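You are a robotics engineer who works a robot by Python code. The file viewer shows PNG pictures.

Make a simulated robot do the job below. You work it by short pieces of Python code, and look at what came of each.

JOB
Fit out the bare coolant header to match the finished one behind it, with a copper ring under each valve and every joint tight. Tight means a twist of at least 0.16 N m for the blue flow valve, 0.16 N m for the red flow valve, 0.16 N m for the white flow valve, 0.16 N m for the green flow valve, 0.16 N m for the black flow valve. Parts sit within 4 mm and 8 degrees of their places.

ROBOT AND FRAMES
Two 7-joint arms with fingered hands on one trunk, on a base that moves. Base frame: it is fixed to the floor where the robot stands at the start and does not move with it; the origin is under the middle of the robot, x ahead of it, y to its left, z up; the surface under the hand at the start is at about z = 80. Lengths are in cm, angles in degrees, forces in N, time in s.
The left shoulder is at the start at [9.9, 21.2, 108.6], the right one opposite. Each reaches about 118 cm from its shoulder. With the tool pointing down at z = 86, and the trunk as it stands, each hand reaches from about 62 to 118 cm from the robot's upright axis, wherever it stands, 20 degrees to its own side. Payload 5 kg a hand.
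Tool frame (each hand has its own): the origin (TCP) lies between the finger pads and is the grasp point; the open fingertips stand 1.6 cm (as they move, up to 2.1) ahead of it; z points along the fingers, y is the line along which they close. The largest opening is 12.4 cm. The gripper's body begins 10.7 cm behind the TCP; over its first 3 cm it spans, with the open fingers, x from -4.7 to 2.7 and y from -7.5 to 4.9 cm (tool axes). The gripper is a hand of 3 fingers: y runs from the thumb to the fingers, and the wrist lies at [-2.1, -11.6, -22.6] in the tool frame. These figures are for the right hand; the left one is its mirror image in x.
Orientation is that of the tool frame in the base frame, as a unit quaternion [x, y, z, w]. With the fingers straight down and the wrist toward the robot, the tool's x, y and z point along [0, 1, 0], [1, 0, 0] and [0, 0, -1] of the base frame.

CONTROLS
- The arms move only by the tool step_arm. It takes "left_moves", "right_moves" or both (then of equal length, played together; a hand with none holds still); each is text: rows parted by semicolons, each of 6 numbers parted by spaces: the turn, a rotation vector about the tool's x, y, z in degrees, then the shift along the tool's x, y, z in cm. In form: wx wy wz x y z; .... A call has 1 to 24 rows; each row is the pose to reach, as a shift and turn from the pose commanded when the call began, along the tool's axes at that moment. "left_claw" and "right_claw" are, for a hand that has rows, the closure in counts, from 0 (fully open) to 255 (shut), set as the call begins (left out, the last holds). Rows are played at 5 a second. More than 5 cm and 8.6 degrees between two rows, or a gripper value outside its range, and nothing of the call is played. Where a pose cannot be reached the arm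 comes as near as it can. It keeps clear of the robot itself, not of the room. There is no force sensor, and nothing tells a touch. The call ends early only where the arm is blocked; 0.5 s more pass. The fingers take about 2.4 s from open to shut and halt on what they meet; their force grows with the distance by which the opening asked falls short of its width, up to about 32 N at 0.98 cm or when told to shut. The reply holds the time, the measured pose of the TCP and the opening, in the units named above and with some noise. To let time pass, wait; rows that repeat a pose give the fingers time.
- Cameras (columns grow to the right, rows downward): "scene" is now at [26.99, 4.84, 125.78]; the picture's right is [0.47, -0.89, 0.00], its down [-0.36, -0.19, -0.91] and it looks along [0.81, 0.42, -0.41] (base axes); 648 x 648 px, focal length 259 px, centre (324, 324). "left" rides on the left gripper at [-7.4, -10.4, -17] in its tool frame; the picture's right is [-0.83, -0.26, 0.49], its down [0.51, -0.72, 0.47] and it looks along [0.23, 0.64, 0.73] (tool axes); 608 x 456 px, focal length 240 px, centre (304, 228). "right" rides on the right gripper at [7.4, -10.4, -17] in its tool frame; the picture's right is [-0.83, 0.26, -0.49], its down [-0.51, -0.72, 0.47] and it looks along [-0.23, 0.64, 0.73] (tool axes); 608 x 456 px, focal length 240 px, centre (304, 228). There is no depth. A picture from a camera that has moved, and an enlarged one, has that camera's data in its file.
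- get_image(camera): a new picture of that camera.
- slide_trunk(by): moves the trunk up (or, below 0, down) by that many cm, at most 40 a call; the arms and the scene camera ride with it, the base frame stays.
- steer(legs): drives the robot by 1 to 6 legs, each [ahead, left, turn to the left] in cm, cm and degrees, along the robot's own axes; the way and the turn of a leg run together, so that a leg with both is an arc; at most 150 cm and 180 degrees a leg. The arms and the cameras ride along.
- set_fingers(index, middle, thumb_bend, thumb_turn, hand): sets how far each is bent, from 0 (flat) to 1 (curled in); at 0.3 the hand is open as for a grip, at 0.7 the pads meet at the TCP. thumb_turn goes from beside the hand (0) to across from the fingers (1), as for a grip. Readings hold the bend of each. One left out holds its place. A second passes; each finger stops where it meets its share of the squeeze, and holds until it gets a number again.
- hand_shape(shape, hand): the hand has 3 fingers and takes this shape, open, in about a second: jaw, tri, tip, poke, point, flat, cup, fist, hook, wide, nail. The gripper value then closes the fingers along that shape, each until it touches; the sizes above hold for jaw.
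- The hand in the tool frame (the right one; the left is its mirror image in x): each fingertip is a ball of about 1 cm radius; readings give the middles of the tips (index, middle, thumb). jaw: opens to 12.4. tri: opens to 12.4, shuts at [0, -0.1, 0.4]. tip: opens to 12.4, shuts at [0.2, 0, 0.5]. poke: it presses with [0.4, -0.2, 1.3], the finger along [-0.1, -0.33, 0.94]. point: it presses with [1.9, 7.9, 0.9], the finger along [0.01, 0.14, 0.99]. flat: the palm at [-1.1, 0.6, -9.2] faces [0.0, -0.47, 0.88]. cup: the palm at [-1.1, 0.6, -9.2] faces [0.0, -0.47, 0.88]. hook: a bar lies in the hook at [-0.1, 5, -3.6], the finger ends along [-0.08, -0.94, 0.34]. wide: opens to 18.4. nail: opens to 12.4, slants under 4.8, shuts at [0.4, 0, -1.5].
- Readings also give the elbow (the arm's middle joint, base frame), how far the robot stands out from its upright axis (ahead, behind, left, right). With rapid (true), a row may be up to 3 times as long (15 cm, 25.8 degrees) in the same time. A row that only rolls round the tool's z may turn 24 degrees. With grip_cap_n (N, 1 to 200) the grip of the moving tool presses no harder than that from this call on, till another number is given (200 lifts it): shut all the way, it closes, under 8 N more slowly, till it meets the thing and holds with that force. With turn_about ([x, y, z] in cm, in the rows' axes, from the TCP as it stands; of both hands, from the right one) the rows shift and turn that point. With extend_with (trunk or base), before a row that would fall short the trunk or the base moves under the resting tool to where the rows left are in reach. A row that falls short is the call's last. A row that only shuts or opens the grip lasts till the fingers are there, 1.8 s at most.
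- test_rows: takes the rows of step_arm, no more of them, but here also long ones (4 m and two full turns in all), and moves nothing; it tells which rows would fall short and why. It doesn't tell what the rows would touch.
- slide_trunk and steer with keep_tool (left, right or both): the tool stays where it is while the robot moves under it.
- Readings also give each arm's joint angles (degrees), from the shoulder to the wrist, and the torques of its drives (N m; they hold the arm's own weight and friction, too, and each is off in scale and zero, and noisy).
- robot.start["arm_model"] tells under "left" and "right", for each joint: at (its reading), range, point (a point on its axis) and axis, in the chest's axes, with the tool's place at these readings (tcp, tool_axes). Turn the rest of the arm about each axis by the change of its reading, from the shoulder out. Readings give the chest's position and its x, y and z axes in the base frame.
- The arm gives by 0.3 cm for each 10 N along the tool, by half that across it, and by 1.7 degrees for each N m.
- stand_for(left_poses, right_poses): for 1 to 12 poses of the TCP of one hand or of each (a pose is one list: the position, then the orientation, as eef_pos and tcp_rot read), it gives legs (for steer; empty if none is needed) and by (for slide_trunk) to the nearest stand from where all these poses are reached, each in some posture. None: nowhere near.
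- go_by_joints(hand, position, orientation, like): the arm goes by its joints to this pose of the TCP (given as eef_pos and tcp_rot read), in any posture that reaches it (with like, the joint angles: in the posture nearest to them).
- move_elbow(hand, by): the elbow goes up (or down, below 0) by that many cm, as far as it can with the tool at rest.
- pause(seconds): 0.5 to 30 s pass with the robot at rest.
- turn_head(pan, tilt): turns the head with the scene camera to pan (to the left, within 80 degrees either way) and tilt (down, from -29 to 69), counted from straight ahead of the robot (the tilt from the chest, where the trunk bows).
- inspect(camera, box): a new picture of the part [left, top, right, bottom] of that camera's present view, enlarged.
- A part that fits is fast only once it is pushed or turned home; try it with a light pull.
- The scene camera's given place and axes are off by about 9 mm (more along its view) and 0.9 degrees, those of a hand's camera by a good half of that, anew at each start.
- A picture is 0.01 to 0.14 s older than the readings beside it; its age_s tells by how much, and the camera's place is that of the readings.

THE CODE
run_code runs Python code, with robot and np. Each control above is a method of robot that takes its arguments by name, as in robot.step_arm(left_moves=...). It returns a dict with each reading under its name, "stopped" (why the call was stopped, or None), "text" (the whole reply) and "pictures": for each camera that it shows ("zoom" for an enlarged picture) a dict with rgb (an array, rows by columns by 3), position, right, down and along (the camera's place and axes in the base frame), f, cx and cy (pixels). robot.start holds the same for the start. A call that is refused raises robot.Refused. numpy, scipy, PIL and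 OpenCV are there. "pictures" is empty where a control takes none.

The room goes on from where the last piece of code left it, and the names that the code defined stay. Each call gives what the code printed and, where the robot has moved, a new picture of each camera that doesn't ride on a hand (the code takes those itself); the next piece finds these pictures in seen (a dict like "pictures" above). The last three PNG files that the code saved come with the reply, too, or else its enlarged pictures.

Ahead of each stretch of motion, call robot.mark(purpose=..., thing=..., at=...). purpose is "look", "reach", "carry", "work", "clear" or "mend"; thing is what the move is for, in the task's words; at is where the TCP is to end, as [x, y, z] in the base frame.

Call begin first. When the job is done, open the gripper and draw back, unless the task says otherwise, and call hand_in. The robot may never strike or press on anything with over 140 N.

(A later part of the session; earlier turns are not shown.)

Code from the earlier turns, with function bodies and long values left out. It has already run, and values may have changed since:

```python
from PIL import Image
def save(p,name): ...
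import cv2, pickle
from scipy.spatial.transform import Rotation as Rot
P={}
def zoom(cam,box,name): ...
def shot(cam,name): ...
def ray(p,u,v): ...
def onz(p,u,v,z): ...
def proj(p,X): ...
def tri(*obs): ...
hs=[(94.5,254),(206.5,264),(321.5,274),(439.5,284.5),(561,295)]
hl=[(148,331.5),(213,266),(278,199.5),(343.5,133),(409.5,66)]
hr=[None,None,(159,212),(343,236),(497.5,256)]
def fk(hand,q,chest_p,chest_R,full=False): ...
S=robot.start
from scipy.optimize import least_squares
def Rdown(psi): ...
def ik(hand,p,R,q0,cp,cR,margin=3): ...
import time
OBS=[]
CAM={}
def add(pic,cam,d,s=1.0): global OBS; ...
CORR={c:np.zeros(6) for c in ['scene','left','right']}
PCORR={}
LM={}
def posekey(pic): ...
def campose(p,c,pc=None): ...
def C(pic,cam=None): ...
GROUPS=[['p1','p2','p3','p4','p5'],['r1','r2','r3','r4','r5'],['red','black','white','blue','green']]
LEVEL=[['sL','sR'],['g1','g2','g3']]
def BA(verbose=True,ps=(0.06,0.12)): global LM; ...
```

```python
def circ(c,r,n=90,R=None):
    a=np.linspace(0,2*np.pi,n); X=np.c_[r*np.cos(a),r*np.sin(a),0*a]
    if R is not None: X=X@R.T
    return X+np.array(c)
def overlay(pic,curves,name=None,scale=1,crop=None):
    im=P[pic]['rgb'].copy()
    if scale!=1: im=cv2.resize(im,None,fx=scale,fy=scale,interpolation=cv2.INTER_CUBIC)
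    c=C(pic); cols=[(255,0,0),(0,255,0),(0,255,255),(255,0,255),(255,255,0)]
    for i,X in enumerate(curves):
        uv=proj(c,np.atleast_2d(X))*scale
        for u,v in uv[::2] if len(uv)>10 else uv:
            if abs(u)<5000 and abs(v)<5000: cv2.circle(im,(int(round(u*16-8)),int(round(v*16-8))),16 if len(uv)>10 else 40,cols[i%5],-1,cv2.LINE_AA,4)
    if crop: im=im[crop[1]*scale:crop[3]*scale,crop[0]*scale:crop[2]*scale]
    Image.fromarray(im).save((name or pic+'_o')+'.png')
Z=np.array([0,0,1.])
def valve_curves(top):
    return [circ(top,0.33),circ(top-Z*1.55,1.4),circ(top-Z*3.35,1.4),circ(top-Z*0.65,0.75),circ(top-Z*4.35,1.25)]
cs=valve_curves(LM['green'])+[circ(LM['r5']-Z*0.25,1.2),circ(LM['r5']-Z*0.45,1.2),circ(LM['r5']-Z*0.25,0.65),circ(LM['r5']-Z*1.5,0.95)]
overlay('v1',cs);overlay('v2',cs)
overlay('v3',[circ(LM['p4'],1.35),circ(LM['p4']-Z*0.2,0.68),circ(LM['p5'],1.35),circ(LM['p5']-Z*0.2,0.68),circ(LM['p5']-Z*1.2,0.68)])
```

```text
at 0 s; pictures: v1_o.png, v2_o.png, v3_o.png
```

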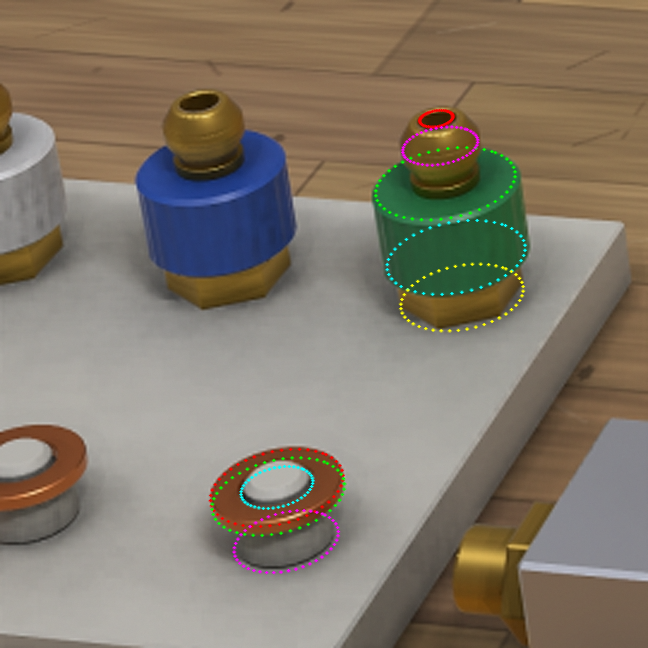

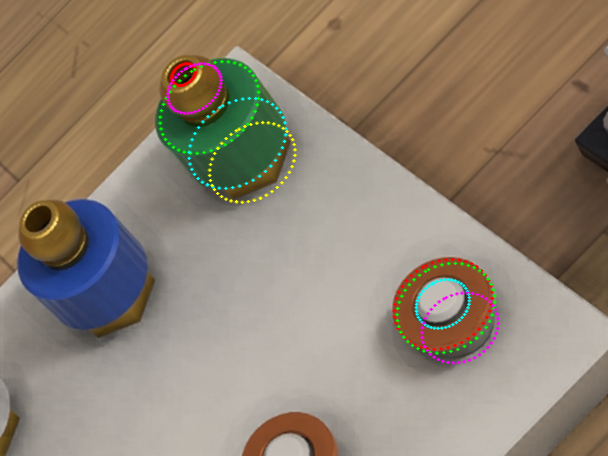

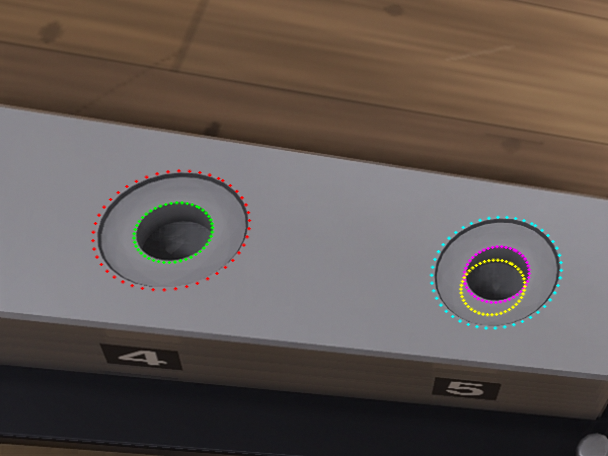

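```python
from scipy.spatial.transform import Slerp
CMD={'left':[np.array([50.88,57.53,105.15]),Rdown(0)],'right':[np.array([75.68,7.67,105.42]),Rdown(0)]}
LAST=dict(S); LOG=[]
def meas(h,r=None):
    r=r or LAST
    return np.array(r[h+'_eef_pos']),Rot.from_quat(r[h+'_tcp_rot']).as_matrix()
def yaw(R): return np.degrees(np.arctan2(R[1,1],R[0,1]))
def dense(h,keys,blend=4.0):
    ps=[CMD[h][0]]+[np.array(k[0],float) for k in keys]; Rs=[CMD[h][1]]+[k[1] for k in keys]
    pts=[ps[0]];par=[0.]
    for i in range(1,len(ps)-1):
        a,b,c=ps[i-1],ps[i],ps[i+1]; la,lc=np.linalg.norm(b-a),np.linalg.norm(c-b)
        bl=keys[i-1][2] if len(keys[i-1])>2 else blend
        fa=min(bl/max(la,1e-6),0.5 if i>1 else 0.9); fc=min(bl/max(lc,1e-6),0.5 if i<len(ps)-2 else 0.9)
        for t in np.linspace(0,1,15):
            pts.append((1-t)**2*(b+(a-b)*fa)+2*t*(1-t)*b+t*t*(b+(c-b)*fc)); par.append((1-t)**2*(i-fa)+2*t*(1-t)*i+t*t*(i+fc))
    pts.append(ps[-1]);par.append(len(ps)-1.)
    pts=np.array(pts);par=np.array(par)+np.arange(len(par))*1e-9
    u=np.linspace(0,len(ps)-1,600)
    pp=np.array([np.interp(u,par,pts[:,k]) for k in range(3)]).T
    RR=Slerp(np.arange(len(Rs)),Rot.from_matrix(Rs))(u)
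    return pp,RR
def plan(h,keys,v=4.2,w=7.5,n=None,blend=4.0,a0=1.6,a1=1.1):
    pp,RR=dense(h,keys,blend)
    ds=np.maximum(np.linalg.norm(np.diff(pp,axis=0),axis=1),np.degrees((RR[:-1].inv()*RR[1:]).magnitude())*v/w)+1e-9
    s=np.r_[0,np.cumsum(ds)]; L=s[-1]; sm=(s[1:]+s[:-1])/2
    sp=np.minimum(v,np.minimum(np.sqrt(2*a0*sm),np.sqrt(2*a1*(L-sm)))+1e-6)
    T=np.r_[0,np.cumsum(ds/sp)]
    N=n or max(1,int(np.ceil(T[-1])))
    idx=np.interp(np.linspace(0,T[-1],N+1)[1:],T,np.arange(len(T)))
    P_=np.array([np.interp(idx,np.arange(len(T)),pp[:,k]) for k in range(3)]).T
    R_=Slerp(np.arange(len(T)),RR)(np.clip(idx,0,len(T)-1)).as_matrix()
    return list(zip(P_,R_))
def rows(h,poses):
    p0,R0=CMD[h]
    return '; '.join(' '.join('%.3f'%x for x in np.r_[np.degrees(Rot.from_matrix(R0.T@R).as_rotvec()),R0.T@(p-p0)]) for p,R in poses)
def report(h):
    p,R=meas(h); pc,Rc=CMD[h]
    print(h,'pos',p,'err',p-pc,'rot err',np.degrees(Rot.from_matrix(R@Rc.T).as_rotvec()),'yaw %.1f'%yaw(R),'w',LAST[h+'_grip_width'],'tips',LAST[h+'_fingertips'])
    print('   q',LAST[h+'_joint angles'],'tq',LAST[h+'_joint torques'])
def play(left=None,right=None,lc=None,rc=None,quiet=False,**kw):
    global LAST
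    a=dict(kw)
    if left: a['left_moves']=rows('left',left)
    if right: a['right_moves']=rows('right',right)
    if lc is not None: a['left_claw']=int(lc)
    if rc is not None: a['right_claw']=int(rc)
    r=robot.step_arm(**a); LAST=r
    for h,ps in (('left',left),('right',right)):
        if ps: CMD[h]=[np.array(ps[-1][0]),ps[-1][1]]
    LOG.append(({h:[CMD[h][0].copy(),CMD[h][1].copy()] for h in CMD},{k:v for k,v in r.items() if k!='pictures'}))
    if r['stopped']: print('STOPPED',r['stopped'])
    if not quiet:
        print('t',r['t'],'chest',r['chest position'])
        for h,ps in (('left',left),('right',right)):
            if ps: report(h)
    return r
def claw(w): return int(round(255*(1-w/12.4)))
RY=-25
kl=[(LM['r5']+[-0.5,0,9],Rdown(RY)),(LM['r5']+[0,0,5.5],Rdown(RY))]
kr=[([85,-9,101],Rdown(60))]
pl=plan('left',kl); pr=plan('right',kr); n=max(len(pl),len(pr)); pl=plan('left',kl,n=n); pr=plan('right',kr,n=n)
print(n); print(robot.test_rows(left_moves=rows('left',pl),right_moves=rows('right',pr))['text'])
```

```text
12
every row is in reach
left fingertips at the last pose, as now bent (base frame): [[73.4, 49.0, 87.9], [74.5, 51.3, 87.8], [60.9, 55.9, 88.1]]
right fingertips at the last pose, as now bent (base frame): [[87.8, -2.4, 100.6], [90.0, -3.6, 100.5], [81.5, -15.3, 100.8]]
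at 0 s; pictures: scene
```

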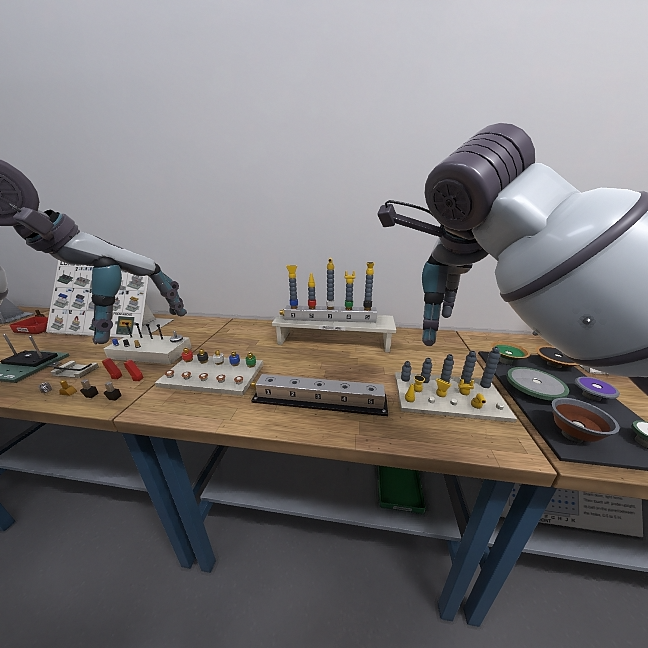

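```python
zoom('left',[235,0,365,135],'pl0'); CAM['pl0']='left'
zoom('right',[150,0,260,110],'pr0'); CAM['pr0']='right'
robot.mark(purpose='reach',thing='copper ring',at=[float(x) for x in pl[-1][0]])
r=play(pl,pr,lc=claw(3.8),rc=claw(5.5))
print(r['text'])
shot('left','L1');CAM['L1']='left'; shot('right','R1');CAM['R1']='right'
```

```text
t 2.9 chest [8.24, 0.07, 109.73]
left pos [67.4  52.77 88.24] err [ 0.01 -0.05  0.05] rot err [ 0.1   0.06 -0.16] yaw -25.2 w 3.76 tips [[-0.78, 2.82, 0.56], [1.52, 2.87, 0.5], [0.07, -2.99, 0.47]]
   q [23.2, 95.8, 10.9, 105.4, 101.7, -50.1, -11.4] tq [21.09, 34.81, 19.16, 1.05, -0.28, 0.55, -0.36]
right pos [ 85.01  -9.03 101.04] err [ 0.01 -0.03  0.04] rot err [ 0.19 -0.17 -0.02] yaw 60.0 w 5.42 tips [[0.78, 3.71, 0.52], [-1.45, 3.72, 0.46], [-0.08, -3.81, 0.35]]
   q [110.6, 30.3, -45.0, 85.1, 80.2, -88.3, -13.8] tq [50.11, 1.61, 8.6, 4.25, 0.37, 0.87, 0.04]
t: 2.9
left_eef_pos: [67.4, 52.77, 88.24]
left_tcp_rot: [0.844, 0.536, 0.0, -0.001]
left_grip_width: 3.76
left_shape: jaw
left_bend: [0.58, 0.58, 0.58, 1.0]
left_fingertips: [[-0.78, 2.82, 0.56], [1.52, 2.87, 0.5], [0.07, -2.99, 0.47]]
left_joint angles: [23.2, 95.8, 10.9, 105.4, 101.7, -50.1, -11.4]
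left_joint torques: [21.09, 34.81, 19.16, 1.05, -0.28, 0.55, -0.36]
left_elbow: [14.69, 68.98, 113.25]
right_eef_pos: [85.01, -9.03, 101.04]
right_tcp_rot: [0.259, 0.966, 0.002, 0.001]
right_grip_width: 5.42
right_shape: jaw
right_bend: [0.53, 0.52, 0.52, 1.0]
right_fingertips: [[0.78, 3.71, 0.52], [-1.45, 3.72, 0.46], [-0.08, -3.81, 0.35]]
right_joint angles: [110.6, 30.3, -45.0, 85.1, 80.2, -88.3, -13.8]
right_joint torques: [50.11, 1.61, 8.6, 4.25, 0.37, 0.87, 0.04]
right_elbow: [51.56, -43.06, 99.34]
left joints allow a turn about the tool's z of: [160.0, -190.0]
right joints allow a turn about the tool's z of: [200.0, -100.0]
trunk travel left (down, up): [-27.5, 28.8]
robot x, y, heading: [-0.01, -0.11, 0.0]
stands out: [91.5, 29.7, 76.3, 52.9]
chest position: [8.24, 0.07, 109.73]
chest axes: [[0.8072, 0.0, -0.5903], [0.0, 1.0, 0.0], [0.5903, 0.0, 0.8072]]
head pan, tilt: [27.7, 24.3]
at 3 s; pictures: scene, pr0.png, L1.png, R1.png
```

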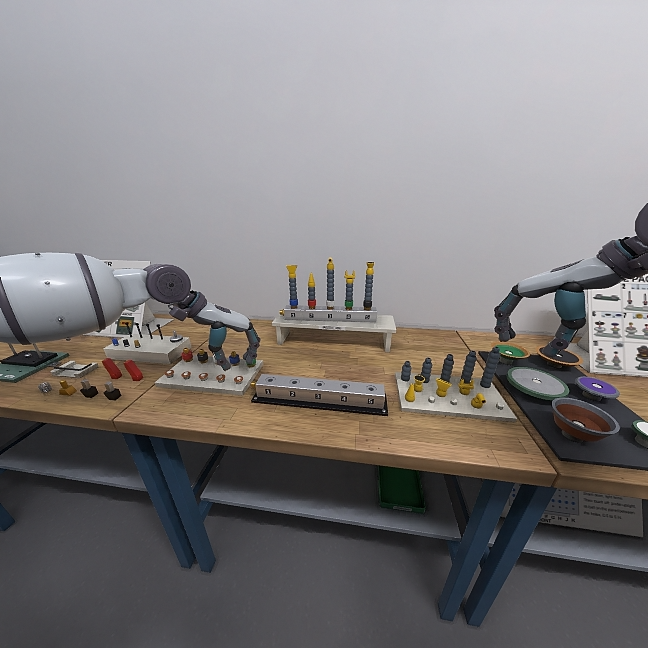

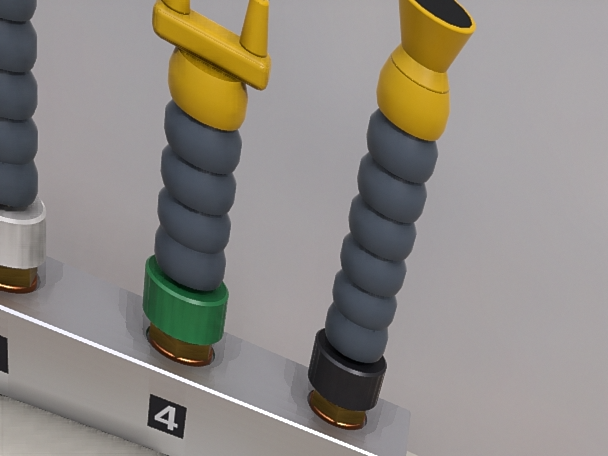

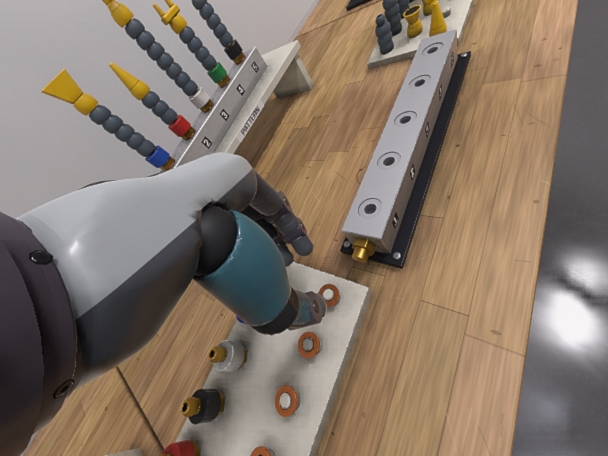

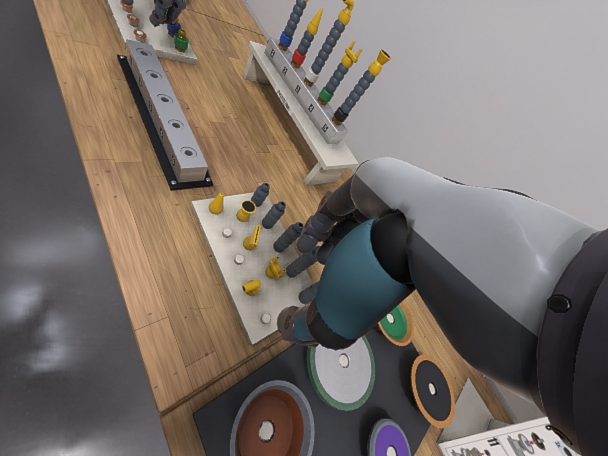

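```python
from scipy.ndimage import map_coordinates, gaussian_filter
SZ={'scene':(648,648),'left':(608,456),'right':(608,456)}
BASE={}
def base(cam):
    r=robot.get_image(camera=cam); P['_'+cam]=r['pictures'][cam]; CAM['_'+cam]=cam; return '_'+cam
def zat(cam,X,name,mag=6,fresh=False,sv=True):
    if fresh or '_'+cam not in P: base(cam)
    u,v=proj(C('_'+cam),X); W,H=SZ[cam]; w,h=W/mag,H/mag
    l=int(round(np.clip(u-w/2,0,W-w))); t=int(round(np.clip(v-h/2,0,H-h)))
    r=robot.inspect(camera=cam,box=[l,t,int(l+w),int(t+h)]); P[name]=r['pictures']['zoom']; CAM[name]=cam
    if sv: save(P[name],name+'.png')
    return name
def chan(pic,kind):
    im=P[pic]['rgb'].astype(float); R_,G_,B_=im[...,0],im[...,1],im[...,2]; s=R_+G_+B_+20
    f={'dark':-np.log(s/3)*100,'bright':np.log(s/3)*100,'copper':(R_-B_)/s*300,'yellow':((R_+G_)/2-B_)/s*300,
       'sat':(im.max(2)-im.min(2))/s*300,'blue':(B_-R_)/s*300}[kind]
    return gaussian_filter(f,1.0)
def sil(c,cen,r,h=0,n=72,ax=None):
    # outline of a short upright cylinder (centre cen, height h)
    a=np.linspace(0,2*np.pi,n,endpoint=False); d=np.c_[np.cos(a),np.sin(a),0*a]
    up=Z
    if ax is not None:
        Rm=Rot.align_vectors([ax],[Z])[0].as_matrix(); d=d@Rm.T; up=np.array(ax)
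    X=cen+r*d; facing=np.einsum('ij,ij->i',c['position']-X,d)>0
    return X+np.where(facing,-h/2,h/2)[:,None]*up,d
def fitc(pic,cen,r,kind,h=0,W=10,fit_r=True,thr=1.5,show=False,mask=None):
    c=C(pic); f=chan(pic,kind); X,d=sil(c,np.array(cen),r,h); uv0=proj(c,X)
    tg=proj(c,X+0.01*np.cross(Z,d))-uv0; nn=np.c_[tg[:,1],-tg[:,0]]; nn/=np.linalg.norm(nn,axis=1)[:,None]
    dr=(proj(c,X+0.01*d)-uv0)/0.01; nn*=np.sign(np.einsum('ij,ij->i',nn,dr))[:,None]; drn=np.einsum('ij,ij->i',nn,dr)
    # coarse search of the shift
    def grad(pt): return (map_coordinates(f,(pt-nn*1.0-0.5).T[::-1],order=1,mode='nearest')-map_coordinates(f,(pt+nn*1.0-0.5).T[::-1],order=1,mode='nearest'))/2
    best=max(((np.minimum(grad(uv0+[a,b]),3*thr).sum(),a,b) for a in range(-W,W+1) for b in range(-W,W+1)))
    x=np.array([best[1],best[2],0.]); A=np.c_[nn,drn]
    for it,w in enumerate((4,2.5)):
        uv=uv0+x[:2]+nn*(drn*x[2])[:,None]; ts=np.arange(-w,w+.01,.25)
        G=np.array([grad(uv+nn*t) for t in ts]); k=G.argmax(0); g=G.max(0)
        Gw=np.clip(G-0.6*g,0,None); tt=(Gw*ts[:,None]).sum(0)/(Gw.sum(0)+1e-9)
        ok=(g>max(thr,0.35*np.percentile(g,75)))&(k>0)&(k<len(ts)-1)
        if mask is not None: ok&=mask(d)
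        if ok.sum()<12: return None
        s=least_squares(lambda y:np.r_[A[ok]@y-tt[ok],(x[2]+y[2])*(10 if fit_r else 1e4)],np.zeros(3),loss='cauchy',f_scale=0.5); x=x+s.x
    e=s.fun[:-1]; uvc=proj(c,cen)+x[:2]
    if show:
        im=P[pic]['rgb'].copy()
        for p_ in (uv+nn*tt[:,None])[ok]: cv2.circle(im,(int(p_[0]*16-8),int(p_[1]*16-8)),14,(0,255,0),-1,cv2.LINE_AA,4)
        Image.fromarray(im).save(pic+'_o.png')
    return dict(uv=uvc,shift=x[:2],r=r+x[2],n=int((abs(e)<1).sum()),rms=float(np.median(abs(e))))
def inside(pic,X,m=15):
    u,v=proj(C(pic),X); H,W=P[pic]['rgb'].shape[:2]; return m<u<W-m and m<v<H-m
for i in range(1,6):
    LM[f'q{i}']=LM[f'p{i}']-Z*0.18; LM[f'w{i}']=LM[f'r{i}']-Z*0.35
for cam in SZ: base(cam)
SPEC={'q':(0.65,'dark',0),'w':(1.2,'copper',0.2),'b':(0.33,'dark',0)}
def measure(pic,name,W=10,minn=40,put=True,show=False):
    r,kind,h=SPEC[name[0] if len(name)==2 and name[0] in 'qw' else 'b']
    o=fitc(pic,LM[name],r,kind,h,W=W,show=show)
    if o is None: print(pic,name,None); return
    good=o['n']>=minn
    print(pic,name,'shift',o['shift'],'r %.3f n %d rms %.2f'%(o['r'],o['n'],o['rms']),'' if good else 'REJ')
    if good and put: add(pic,CAM[pic],{name:tuple(o['uv'])},0.5)
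    return o
for pic in ['hs','hl','hr','v3','tl','ts','v2','v1']:
    for nme in [f'q{i}' for i in range(1,6)]+[f'w{i}' for i in range(1,6)]:
        if inside(pic,LM[nme],30): measure(pic,nme,W=5)
for cam,tag in (('left','L1'),('right','R1'),('scene','S1')):
    for nme in [f'q{i}' for i in range(1,6)]+([f'w{i}' for i in range(2,6)]+['white','black'] if cam=='left' else []):
        if inside('_'+cam,LM[nme],5): measure(zat(cam,LM[nme],tag+nme,sv=False),nme,W=16,show=nme in('q1','w5'))
```

```text
hs q1 shift [-0.09 -0.2 ] r 0.655 n 72 rms 0.05 
hs q2 shift [ 0.   -0.29] r 0.653 n 72 rms 0.06 
hs q3 shift [ 0.16 -0.42] r 0.654 n 72 rms 0.04 
hs q4 shift [ 0.12 -0.46] r 0.657 n 72 rms 0.04 
hs q5 shift [ 0.2  -0.46] r 0.656 n 72 rms 0.07 
hl q1 shift [-0.81 -0.11] r 0.631 n 72 rms 0.03 
hl q2 shift [-0.72 -0.23] r 0.633 n 72 rms 0.04 
hl q3 shift [-0.6  -0.28] r 0.633 n 72 rms 0.05 
hl q4 shift [-0.49 -0.25] r 0.633 n 72 rms 0.06 
hl q5 shift [-0.48 -0.12] r 0.633 n 72 rms 0.04 
hr q3 shift [ 1.13 -0.28] r 0.652 n 72 rms 0.05 
hr q4 shift [ 0.65 -0.41] r 0.650 n 72 rms 0.06 
hr q5 shift [ 0.36 -0.39] r 0.650 n 72 rms 0.03 
v3 q4 shift [ 1.41 -0.89] r 0.659 n 72 rms 0.06 
v3 q5 shift [ 0.94 -0.9 ] r 0.657 n 72 rms 0.05 
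tl w2 shift [-1.56 -0.28] r 1.172 n 61 rms 0.14 
tl w3 shift [-1.31 -0.35] r 1.176 n 72 rms 0.12 
tl w4 shift [-1.03 -0.51] r 1.177 n 72 rms 0.09 
tl w5 shift [-0.71 -0.68] r 1.176 n 72 rms 0.12 
ts w1 shift [-1.05 -0.39] r 1.194 n 72 rms 0.27 
ts w2 shift [-0.79 -0.5 ] r 1.197 n 70 rms 0.24 
ts w3 shift [-0.6  -0.52] r 1.193 n 72 rms 0.24 
ts w4 shift [-0.41 -0.5 ] r 1.192 n 72 rms 0.23 
ts w5 shift [-0.2  -0.57] r 1.192 n 72 rms 0.17 
v2 w5 shift [-1.67 -1.8 ] r 1.194 n 68 rms 0.16 
v1 w5 shift [-0.44 -1.18] r 1.197 n 66 rms 0.37 
L1q1 q1 shift [2.79 1.11] r 0.662 n 72 rms 0.06 
L1q2 q2 shift [3.32 0.04] r 0.662 n 72 rms 0.05 
L1q3 q3 shift [ 3.82 -0.75] r 0.660 n 72 rms 0.06 
L1q4 q4 shift [ 4.24 -1.21] r 0.659 n 72 rms 0.07 
L1q5 q5 shift [ 4.66 -1.4 ] r 0.659 n 72 rms 0.09 
L1w3 w3 shift [-0.64  4.27] r 1.206 n 65 rms 0.12 
L1w4 w4 shift [0.81 2.08] r 1.205 n 62 rms 0.15 
L1w5 w5 shift [1.76 0.63] r 1.205 n 48 rms 0.16 
L1white white shift [-2.02  3.47] r 0.384 n 72 rms 0.23 
L1black black shift [-3.35  5.78] r 0.385 n 71 rms 0.24 
R1q1 q1 shift [5.84 6.13] r 0.648 n 72 rms 0.04 
R1q2 q2 shift [5.61 4.61] r 0.647 n 72 rms 0.07 
R1q3 q3 shift [5.33 2.88] r 0.648 n 72 rms 0.07 
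R1q4 q4 shift [5.01 1.01] r 0.648 n 72 rms 0.04 
R1q5 q5 shift [ 4.5  -1.01] r 0.649 n 72 rms 0.05 
S1q1 q1 shift [-0.01 -0.41] r 0.658 n 72 rms 0.06 
S1q2 q2 shift [ 0.16 -0.63] r 0.658 n 72 rms 0.06 
S1q3 q3 shift [ 0.3  -0.78] r 0.658 n 72 rms 0.05 
S1q4 q4 shift [ 0.44 -0.88] r 0.659 n 72 rms 0.03 
S1q5 q5 shift [ 0.55 -0.87] r 0.658 n 72 rms 0.06
at 3 s; pictures: L1w5_o.png, R1q1_o.png, S1q1_o.png
```

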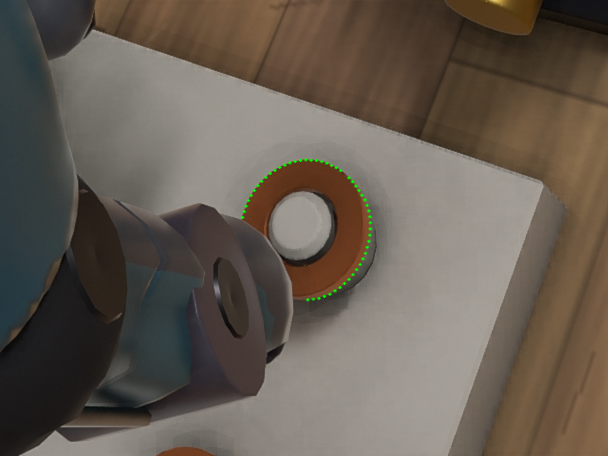

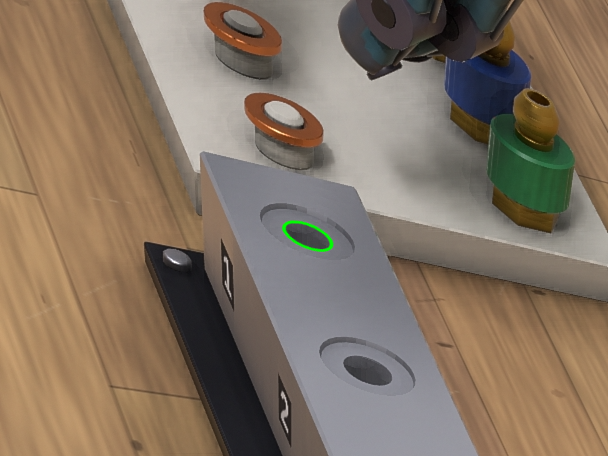

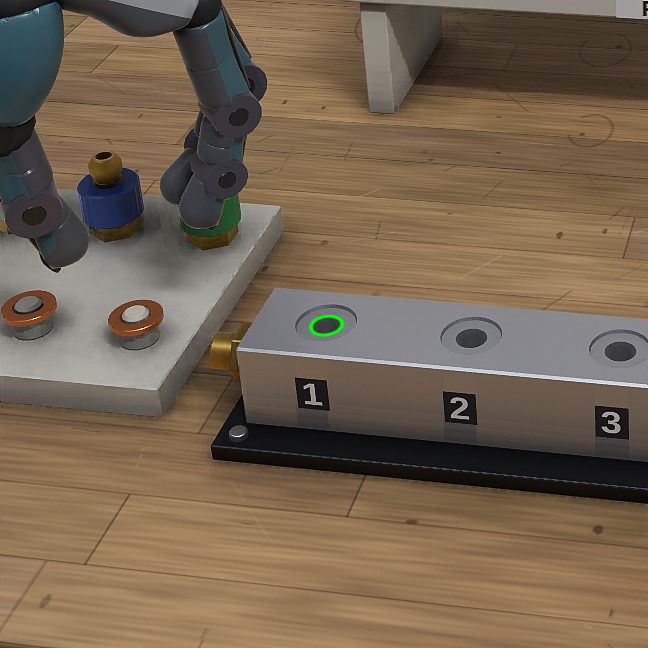

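```python
OBS=[o for o in OBS if not (len(o[1])==2 and o[1][0] in 'pr')]
GROUPS=[[f'q{i}' for i in range(1,6)],[f'w{i}' for i in range(1,6)],['red','black','white','blue','green']]
for nme in ['w4','w5','green']: measure(zat('right',LM[nme],'R1'+nme,sv=False),nme,W=16)
for nme in ['w2','w3','w4','w5','blue']: measure(zat('scene',LM[nme],'S1'+nme,sv=False),nme,W=6)
for pic in ['v1','v2']:
    for nme in ['green','blue']: measure(pic,nme,W=6)
for nme in ['h3','h4','h5']: measure(zat('right',LM[nme],'R1'+nme,sv=False),nme,W=16)
t0=time.time(); BA(ps=(0.04,0.08)); print(time.time()-t0)
print(np.linalg.norm(LM['q1']-LM['q5'])/4,np.linalg.norm(LM['w1']-LM['w5'])/4)
for k,v in PCORR.items(): print(k[:4],v)
```

```text
R1w4 w4 shift [5.06 6.01] r 1.184 n 60 rms 0.53 
R1w5 w5 shift [4.81 5.41] r 1.183 n 69 rms 0.44 
R1green green shift [3.04 5.75] r 0.364 n 72 rms 0.11 
S1w2 w2 shift [-0.69 -0.6 ] r 1.196 n 70 rms 0.22 
S1w3 w3 shift [-0.43 -0.67] r 1.196 n 71 rms 0.22 
S1w4 w4 shift [-0.17 -0.71] r 1.197 n 71 rms 0.20 
S1w5 w5 shift [-0.03 -0.78] r 1.193 n 72 rms 0.17 
S1blue blue shift [-0.04  0.33] r 0.369 n 72 rms 0.05 
v1 green shift [0.44 1.54] r 0.363 n 60 rms 0.46 
v1 blue shift [-0.35  1.64] r 0.369 n 55 rms 0.45 
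v2 green shift [-2.39 -1.42] r 0.376 n 72 rms 0.20 
v2 blue shift [-2.73 -0.8 ] r 0.375 n 72 rms 0.21 
R1h3 h3 shift [ 2.3  -0.04] r 0.377 n 72 rms 0.11 
R1h4 h4 shift [-0.46 -0.69] r 0.378 n 72 rms 0.15 
R1h5 h5 shift [-3.64 -6.39] r 0.377 n 72 rms 0.14 
cost 20.11631094214139 n 158
scene [-0.3   0.76  0.4   0.03 -0.24  0.29] [0.2  0.27 0.2  0.17 0.17 0.1 ]
left [-0.04  0.07 -0.38 -0.2   0.04 -0.19] [0.18 0.18 0.23 0.14 0.14 0.13]
right [ 0.04 -0.09 -0.18  0.12  0.12  0.14] [0.16 0.15 0.22 0.12 0.15 0.14]
black [69.98 70.37 85.68] [0.18 0.19 0.27]
blue [73.39 60.58 85.68] [0.16 0.16 0.27]
cone [82.13 10.41 85.55] [0.09 0.09 0.27]
funnel [86.94  9.35 84.61] [0.1  0.09 0.27]
g1 [83.79  5.53 81.89] [0.09 0.09 0.27]
g2 [85.51  0.63 81.89] [0.1  0.1  0.27]
g3 [88.95 -9.15 81.89] [0.15 0.12 0.27]
green [75.1  55.69 85.67] [0.15 0.15 0.27]
h3 [89.98 13.19 86.71] [0.09 0.09 0.26]
h4 [91.7   8.33 88.19] [0.09 0.09 0.26]
h5 [93.41  3.45 89.68] [0.09 0.1  0.27]
q1 [68.77 43.11 84.41] [0.12 0.13 0.26]
q2 [70.88 37.08 84.41] [0.11 0.12 0.26]
q3 [73.   31.07 84.41] [0.1  0.11 0.26]
q4 [75.11 25.05 84.41] [0.09 0.1  0.26]
q5 [77.22 19.03 84.41] [0.09 0.09 0.26]
red [68.27 75.27 85.68] [0.2  0.21 0.27]
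sL [64.9  45.13 80.79] [0.14 0.14 0.27]
sR [75.45 15.02 80.79] [0.09 0.09 0.27]
twa [90.83 -0.46 84.96] [0.11 0.11 0.27]
twb [91.75 -2.7  84.93] [0.14 0.11 0.28]
w1 [60.35 72.51 82.51] [0.19 0.21 0.26]
w2 [62.07 67.61 82.51] [0.18 0.19 0.26]
w3 [63.79 62.72 82.51] [0.17 0.18 0.26]
w4 [65.51 57.82 82.51] [0.16 0.16 0.26]
w5 [67.23 52.93 82.51] [0.14 0.15 0.26]
white [71.69 65.48 85.68] [0.17 0.18 0.27]
outliers []
7.2806556224823
6.378937521296383 5.187172793157442
('left', np.float64(40.68), np.float64(50.23), np.float64(122.29)) [ 0.   -0.   -0.    0.01  0.02 -0.02]
('right', np.float64(65.3), np.float64(14.96), np.float64(122.53)) [ 0.    0.   -0.02  0.01  0.02 -0.04]
('scene', np.float64(26.99), np.float64(4.84), np.float64(125.78)) [-0.01 -0.    0.    0.01  0.01 -0.  ]
('left', np.float64(55.09), np.float64(50.6), np.float64(105.32)) [-0.    0.01  0.   -0.02 -0.    0.03]
('right', np.float64(73.47), np.float64(-14.37), np.float64(117.81)) [-0.   -0.    0.03  0.02 -0.02  0.03]
('scene', np.float64(27.0), np.float64(4.84), np.float64(125.73)) [ 0.01  0.01 -0.   -0.   -0.    0.  ]
at 3 s; pictures: 073_zoom.png, 074_zoom.png, 075_zoom.png
```

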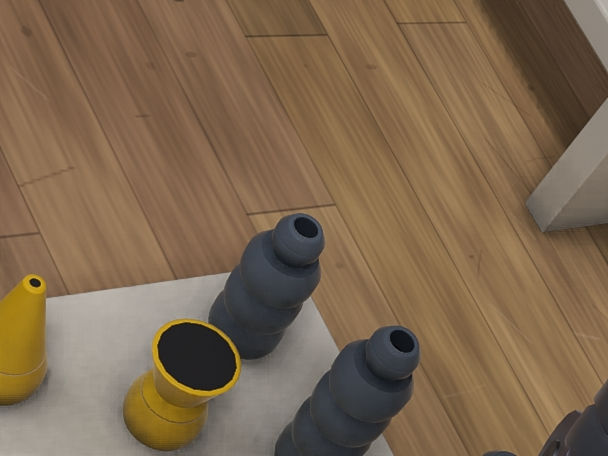

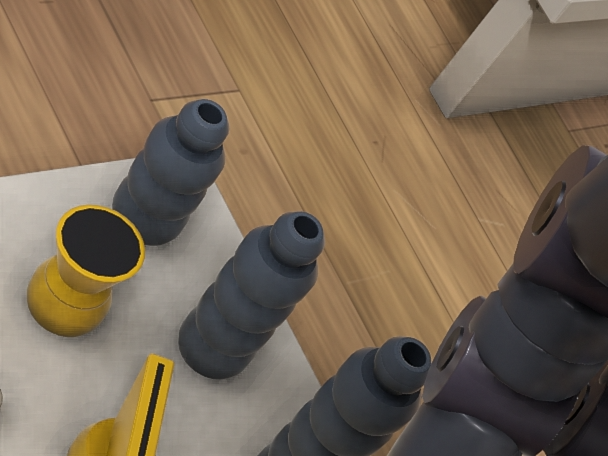

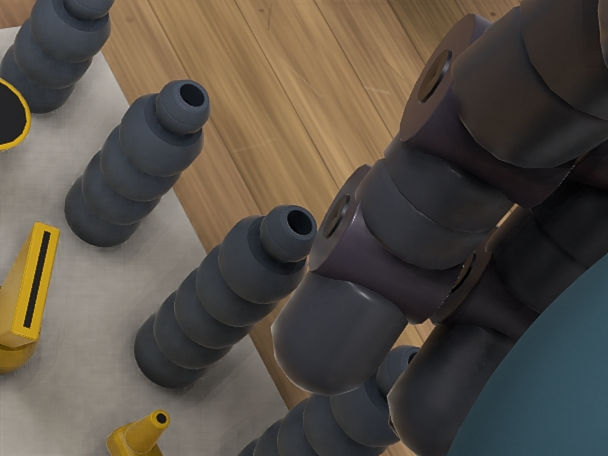

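```python
def tips(h,r=None):
    r=r or LAST; p,R=meas(h,r); return p+np.array(r[h+'_fingertips'])@R.T
def sph(pic,cen,r):
    d=np.array(cen)-C(pic)['position']; d/=np.linalg.norm(d)
    return circ(cen,r,R=Rot.align_vectors([d],[Z])[0].as_matrix())
T=tips('left'); print(T)
for cam,nm,mag in (('scene','S1t',9),('right','R1t',6),('left','L1t',3.5)):
    zat(cam,T.mean(0),nm,mag=mag); overlay(nm,[sph(nm,t,1.0) for t in T]+[T],scale=2)
```

```text
[[69.62 50.87 87.67]
 [70.64 52.93 87.74]
 [64.72 54.11 87.78]]
at 3 s; pictures: R1t_o.png, L1t.png, L1t_o.png
```

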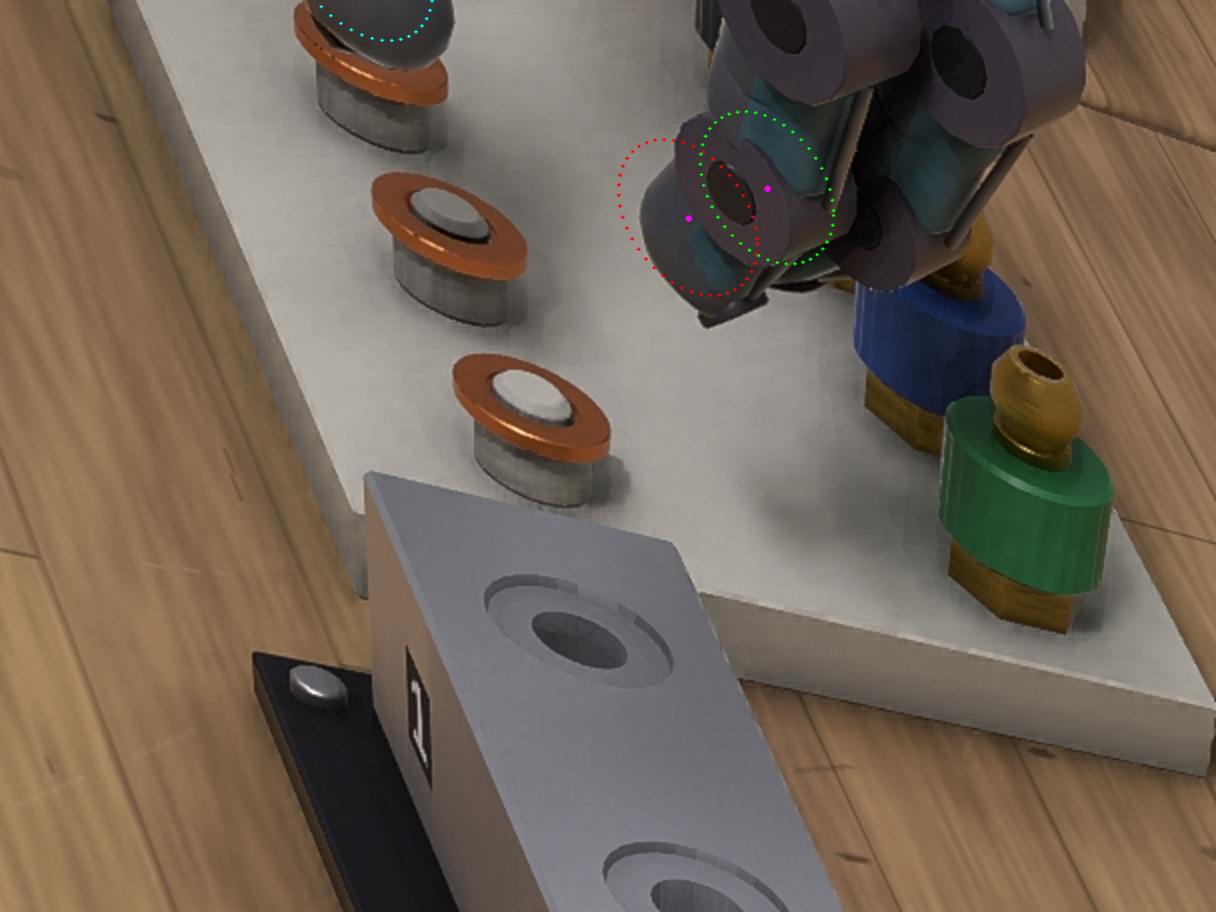

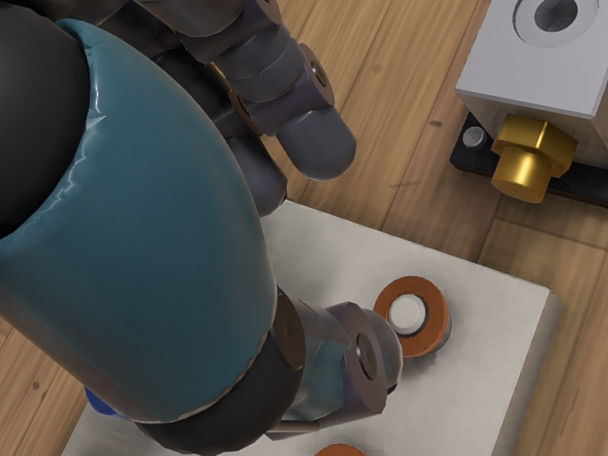

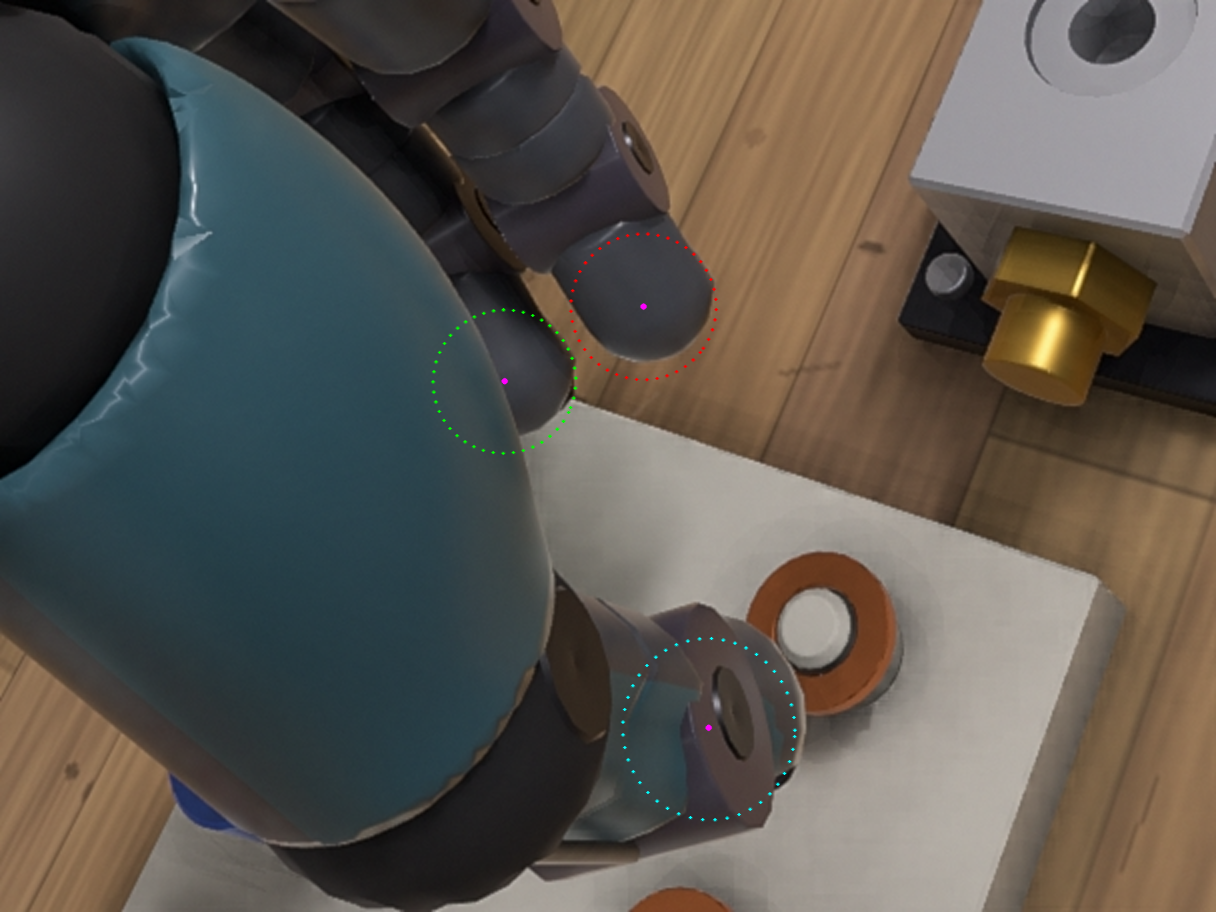

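View /workdir/runs/start0/S1t_o.png

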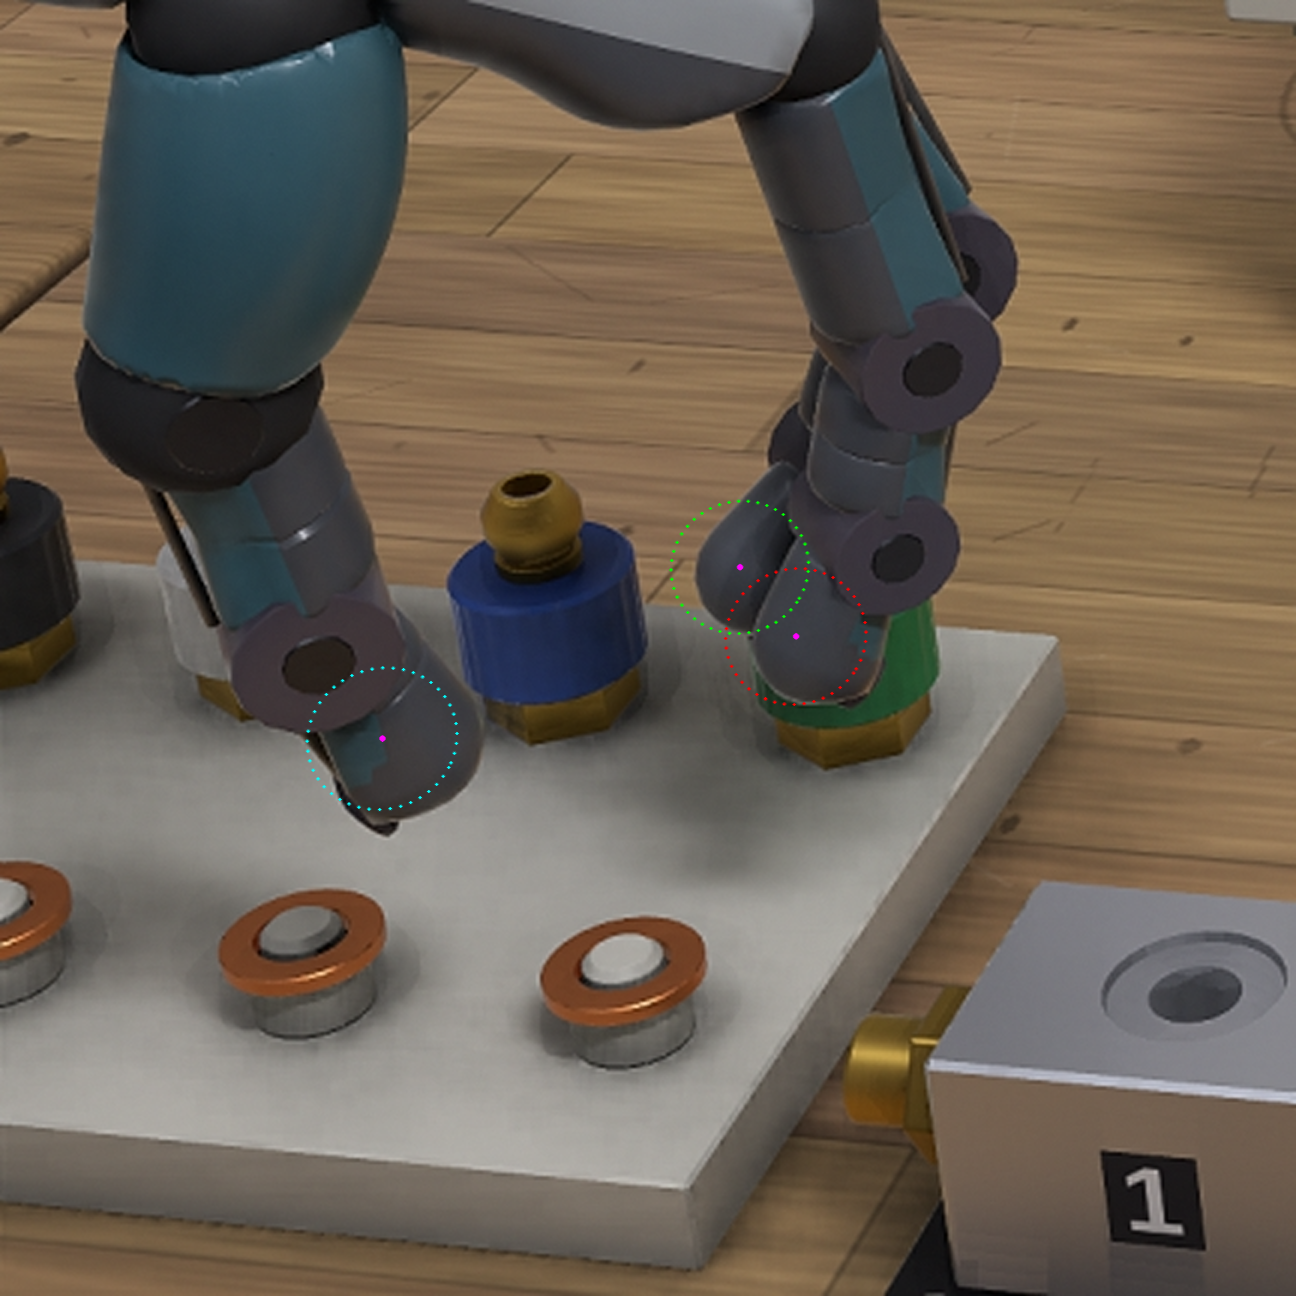

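```python
TR_=tips('right')
for cam,nm,mag in (('scene','S1u',6),('right','R1u',3.5)):
    zat(cam,TR_.mean(0),nm,mag=mag,sv=False); overlay(nm,[sph(nm,t,1.0) for t in TR_]+[TR_],scale=2)
```

```text
at 3 s; pictures: S1u_o.png, R1u_o.png
```

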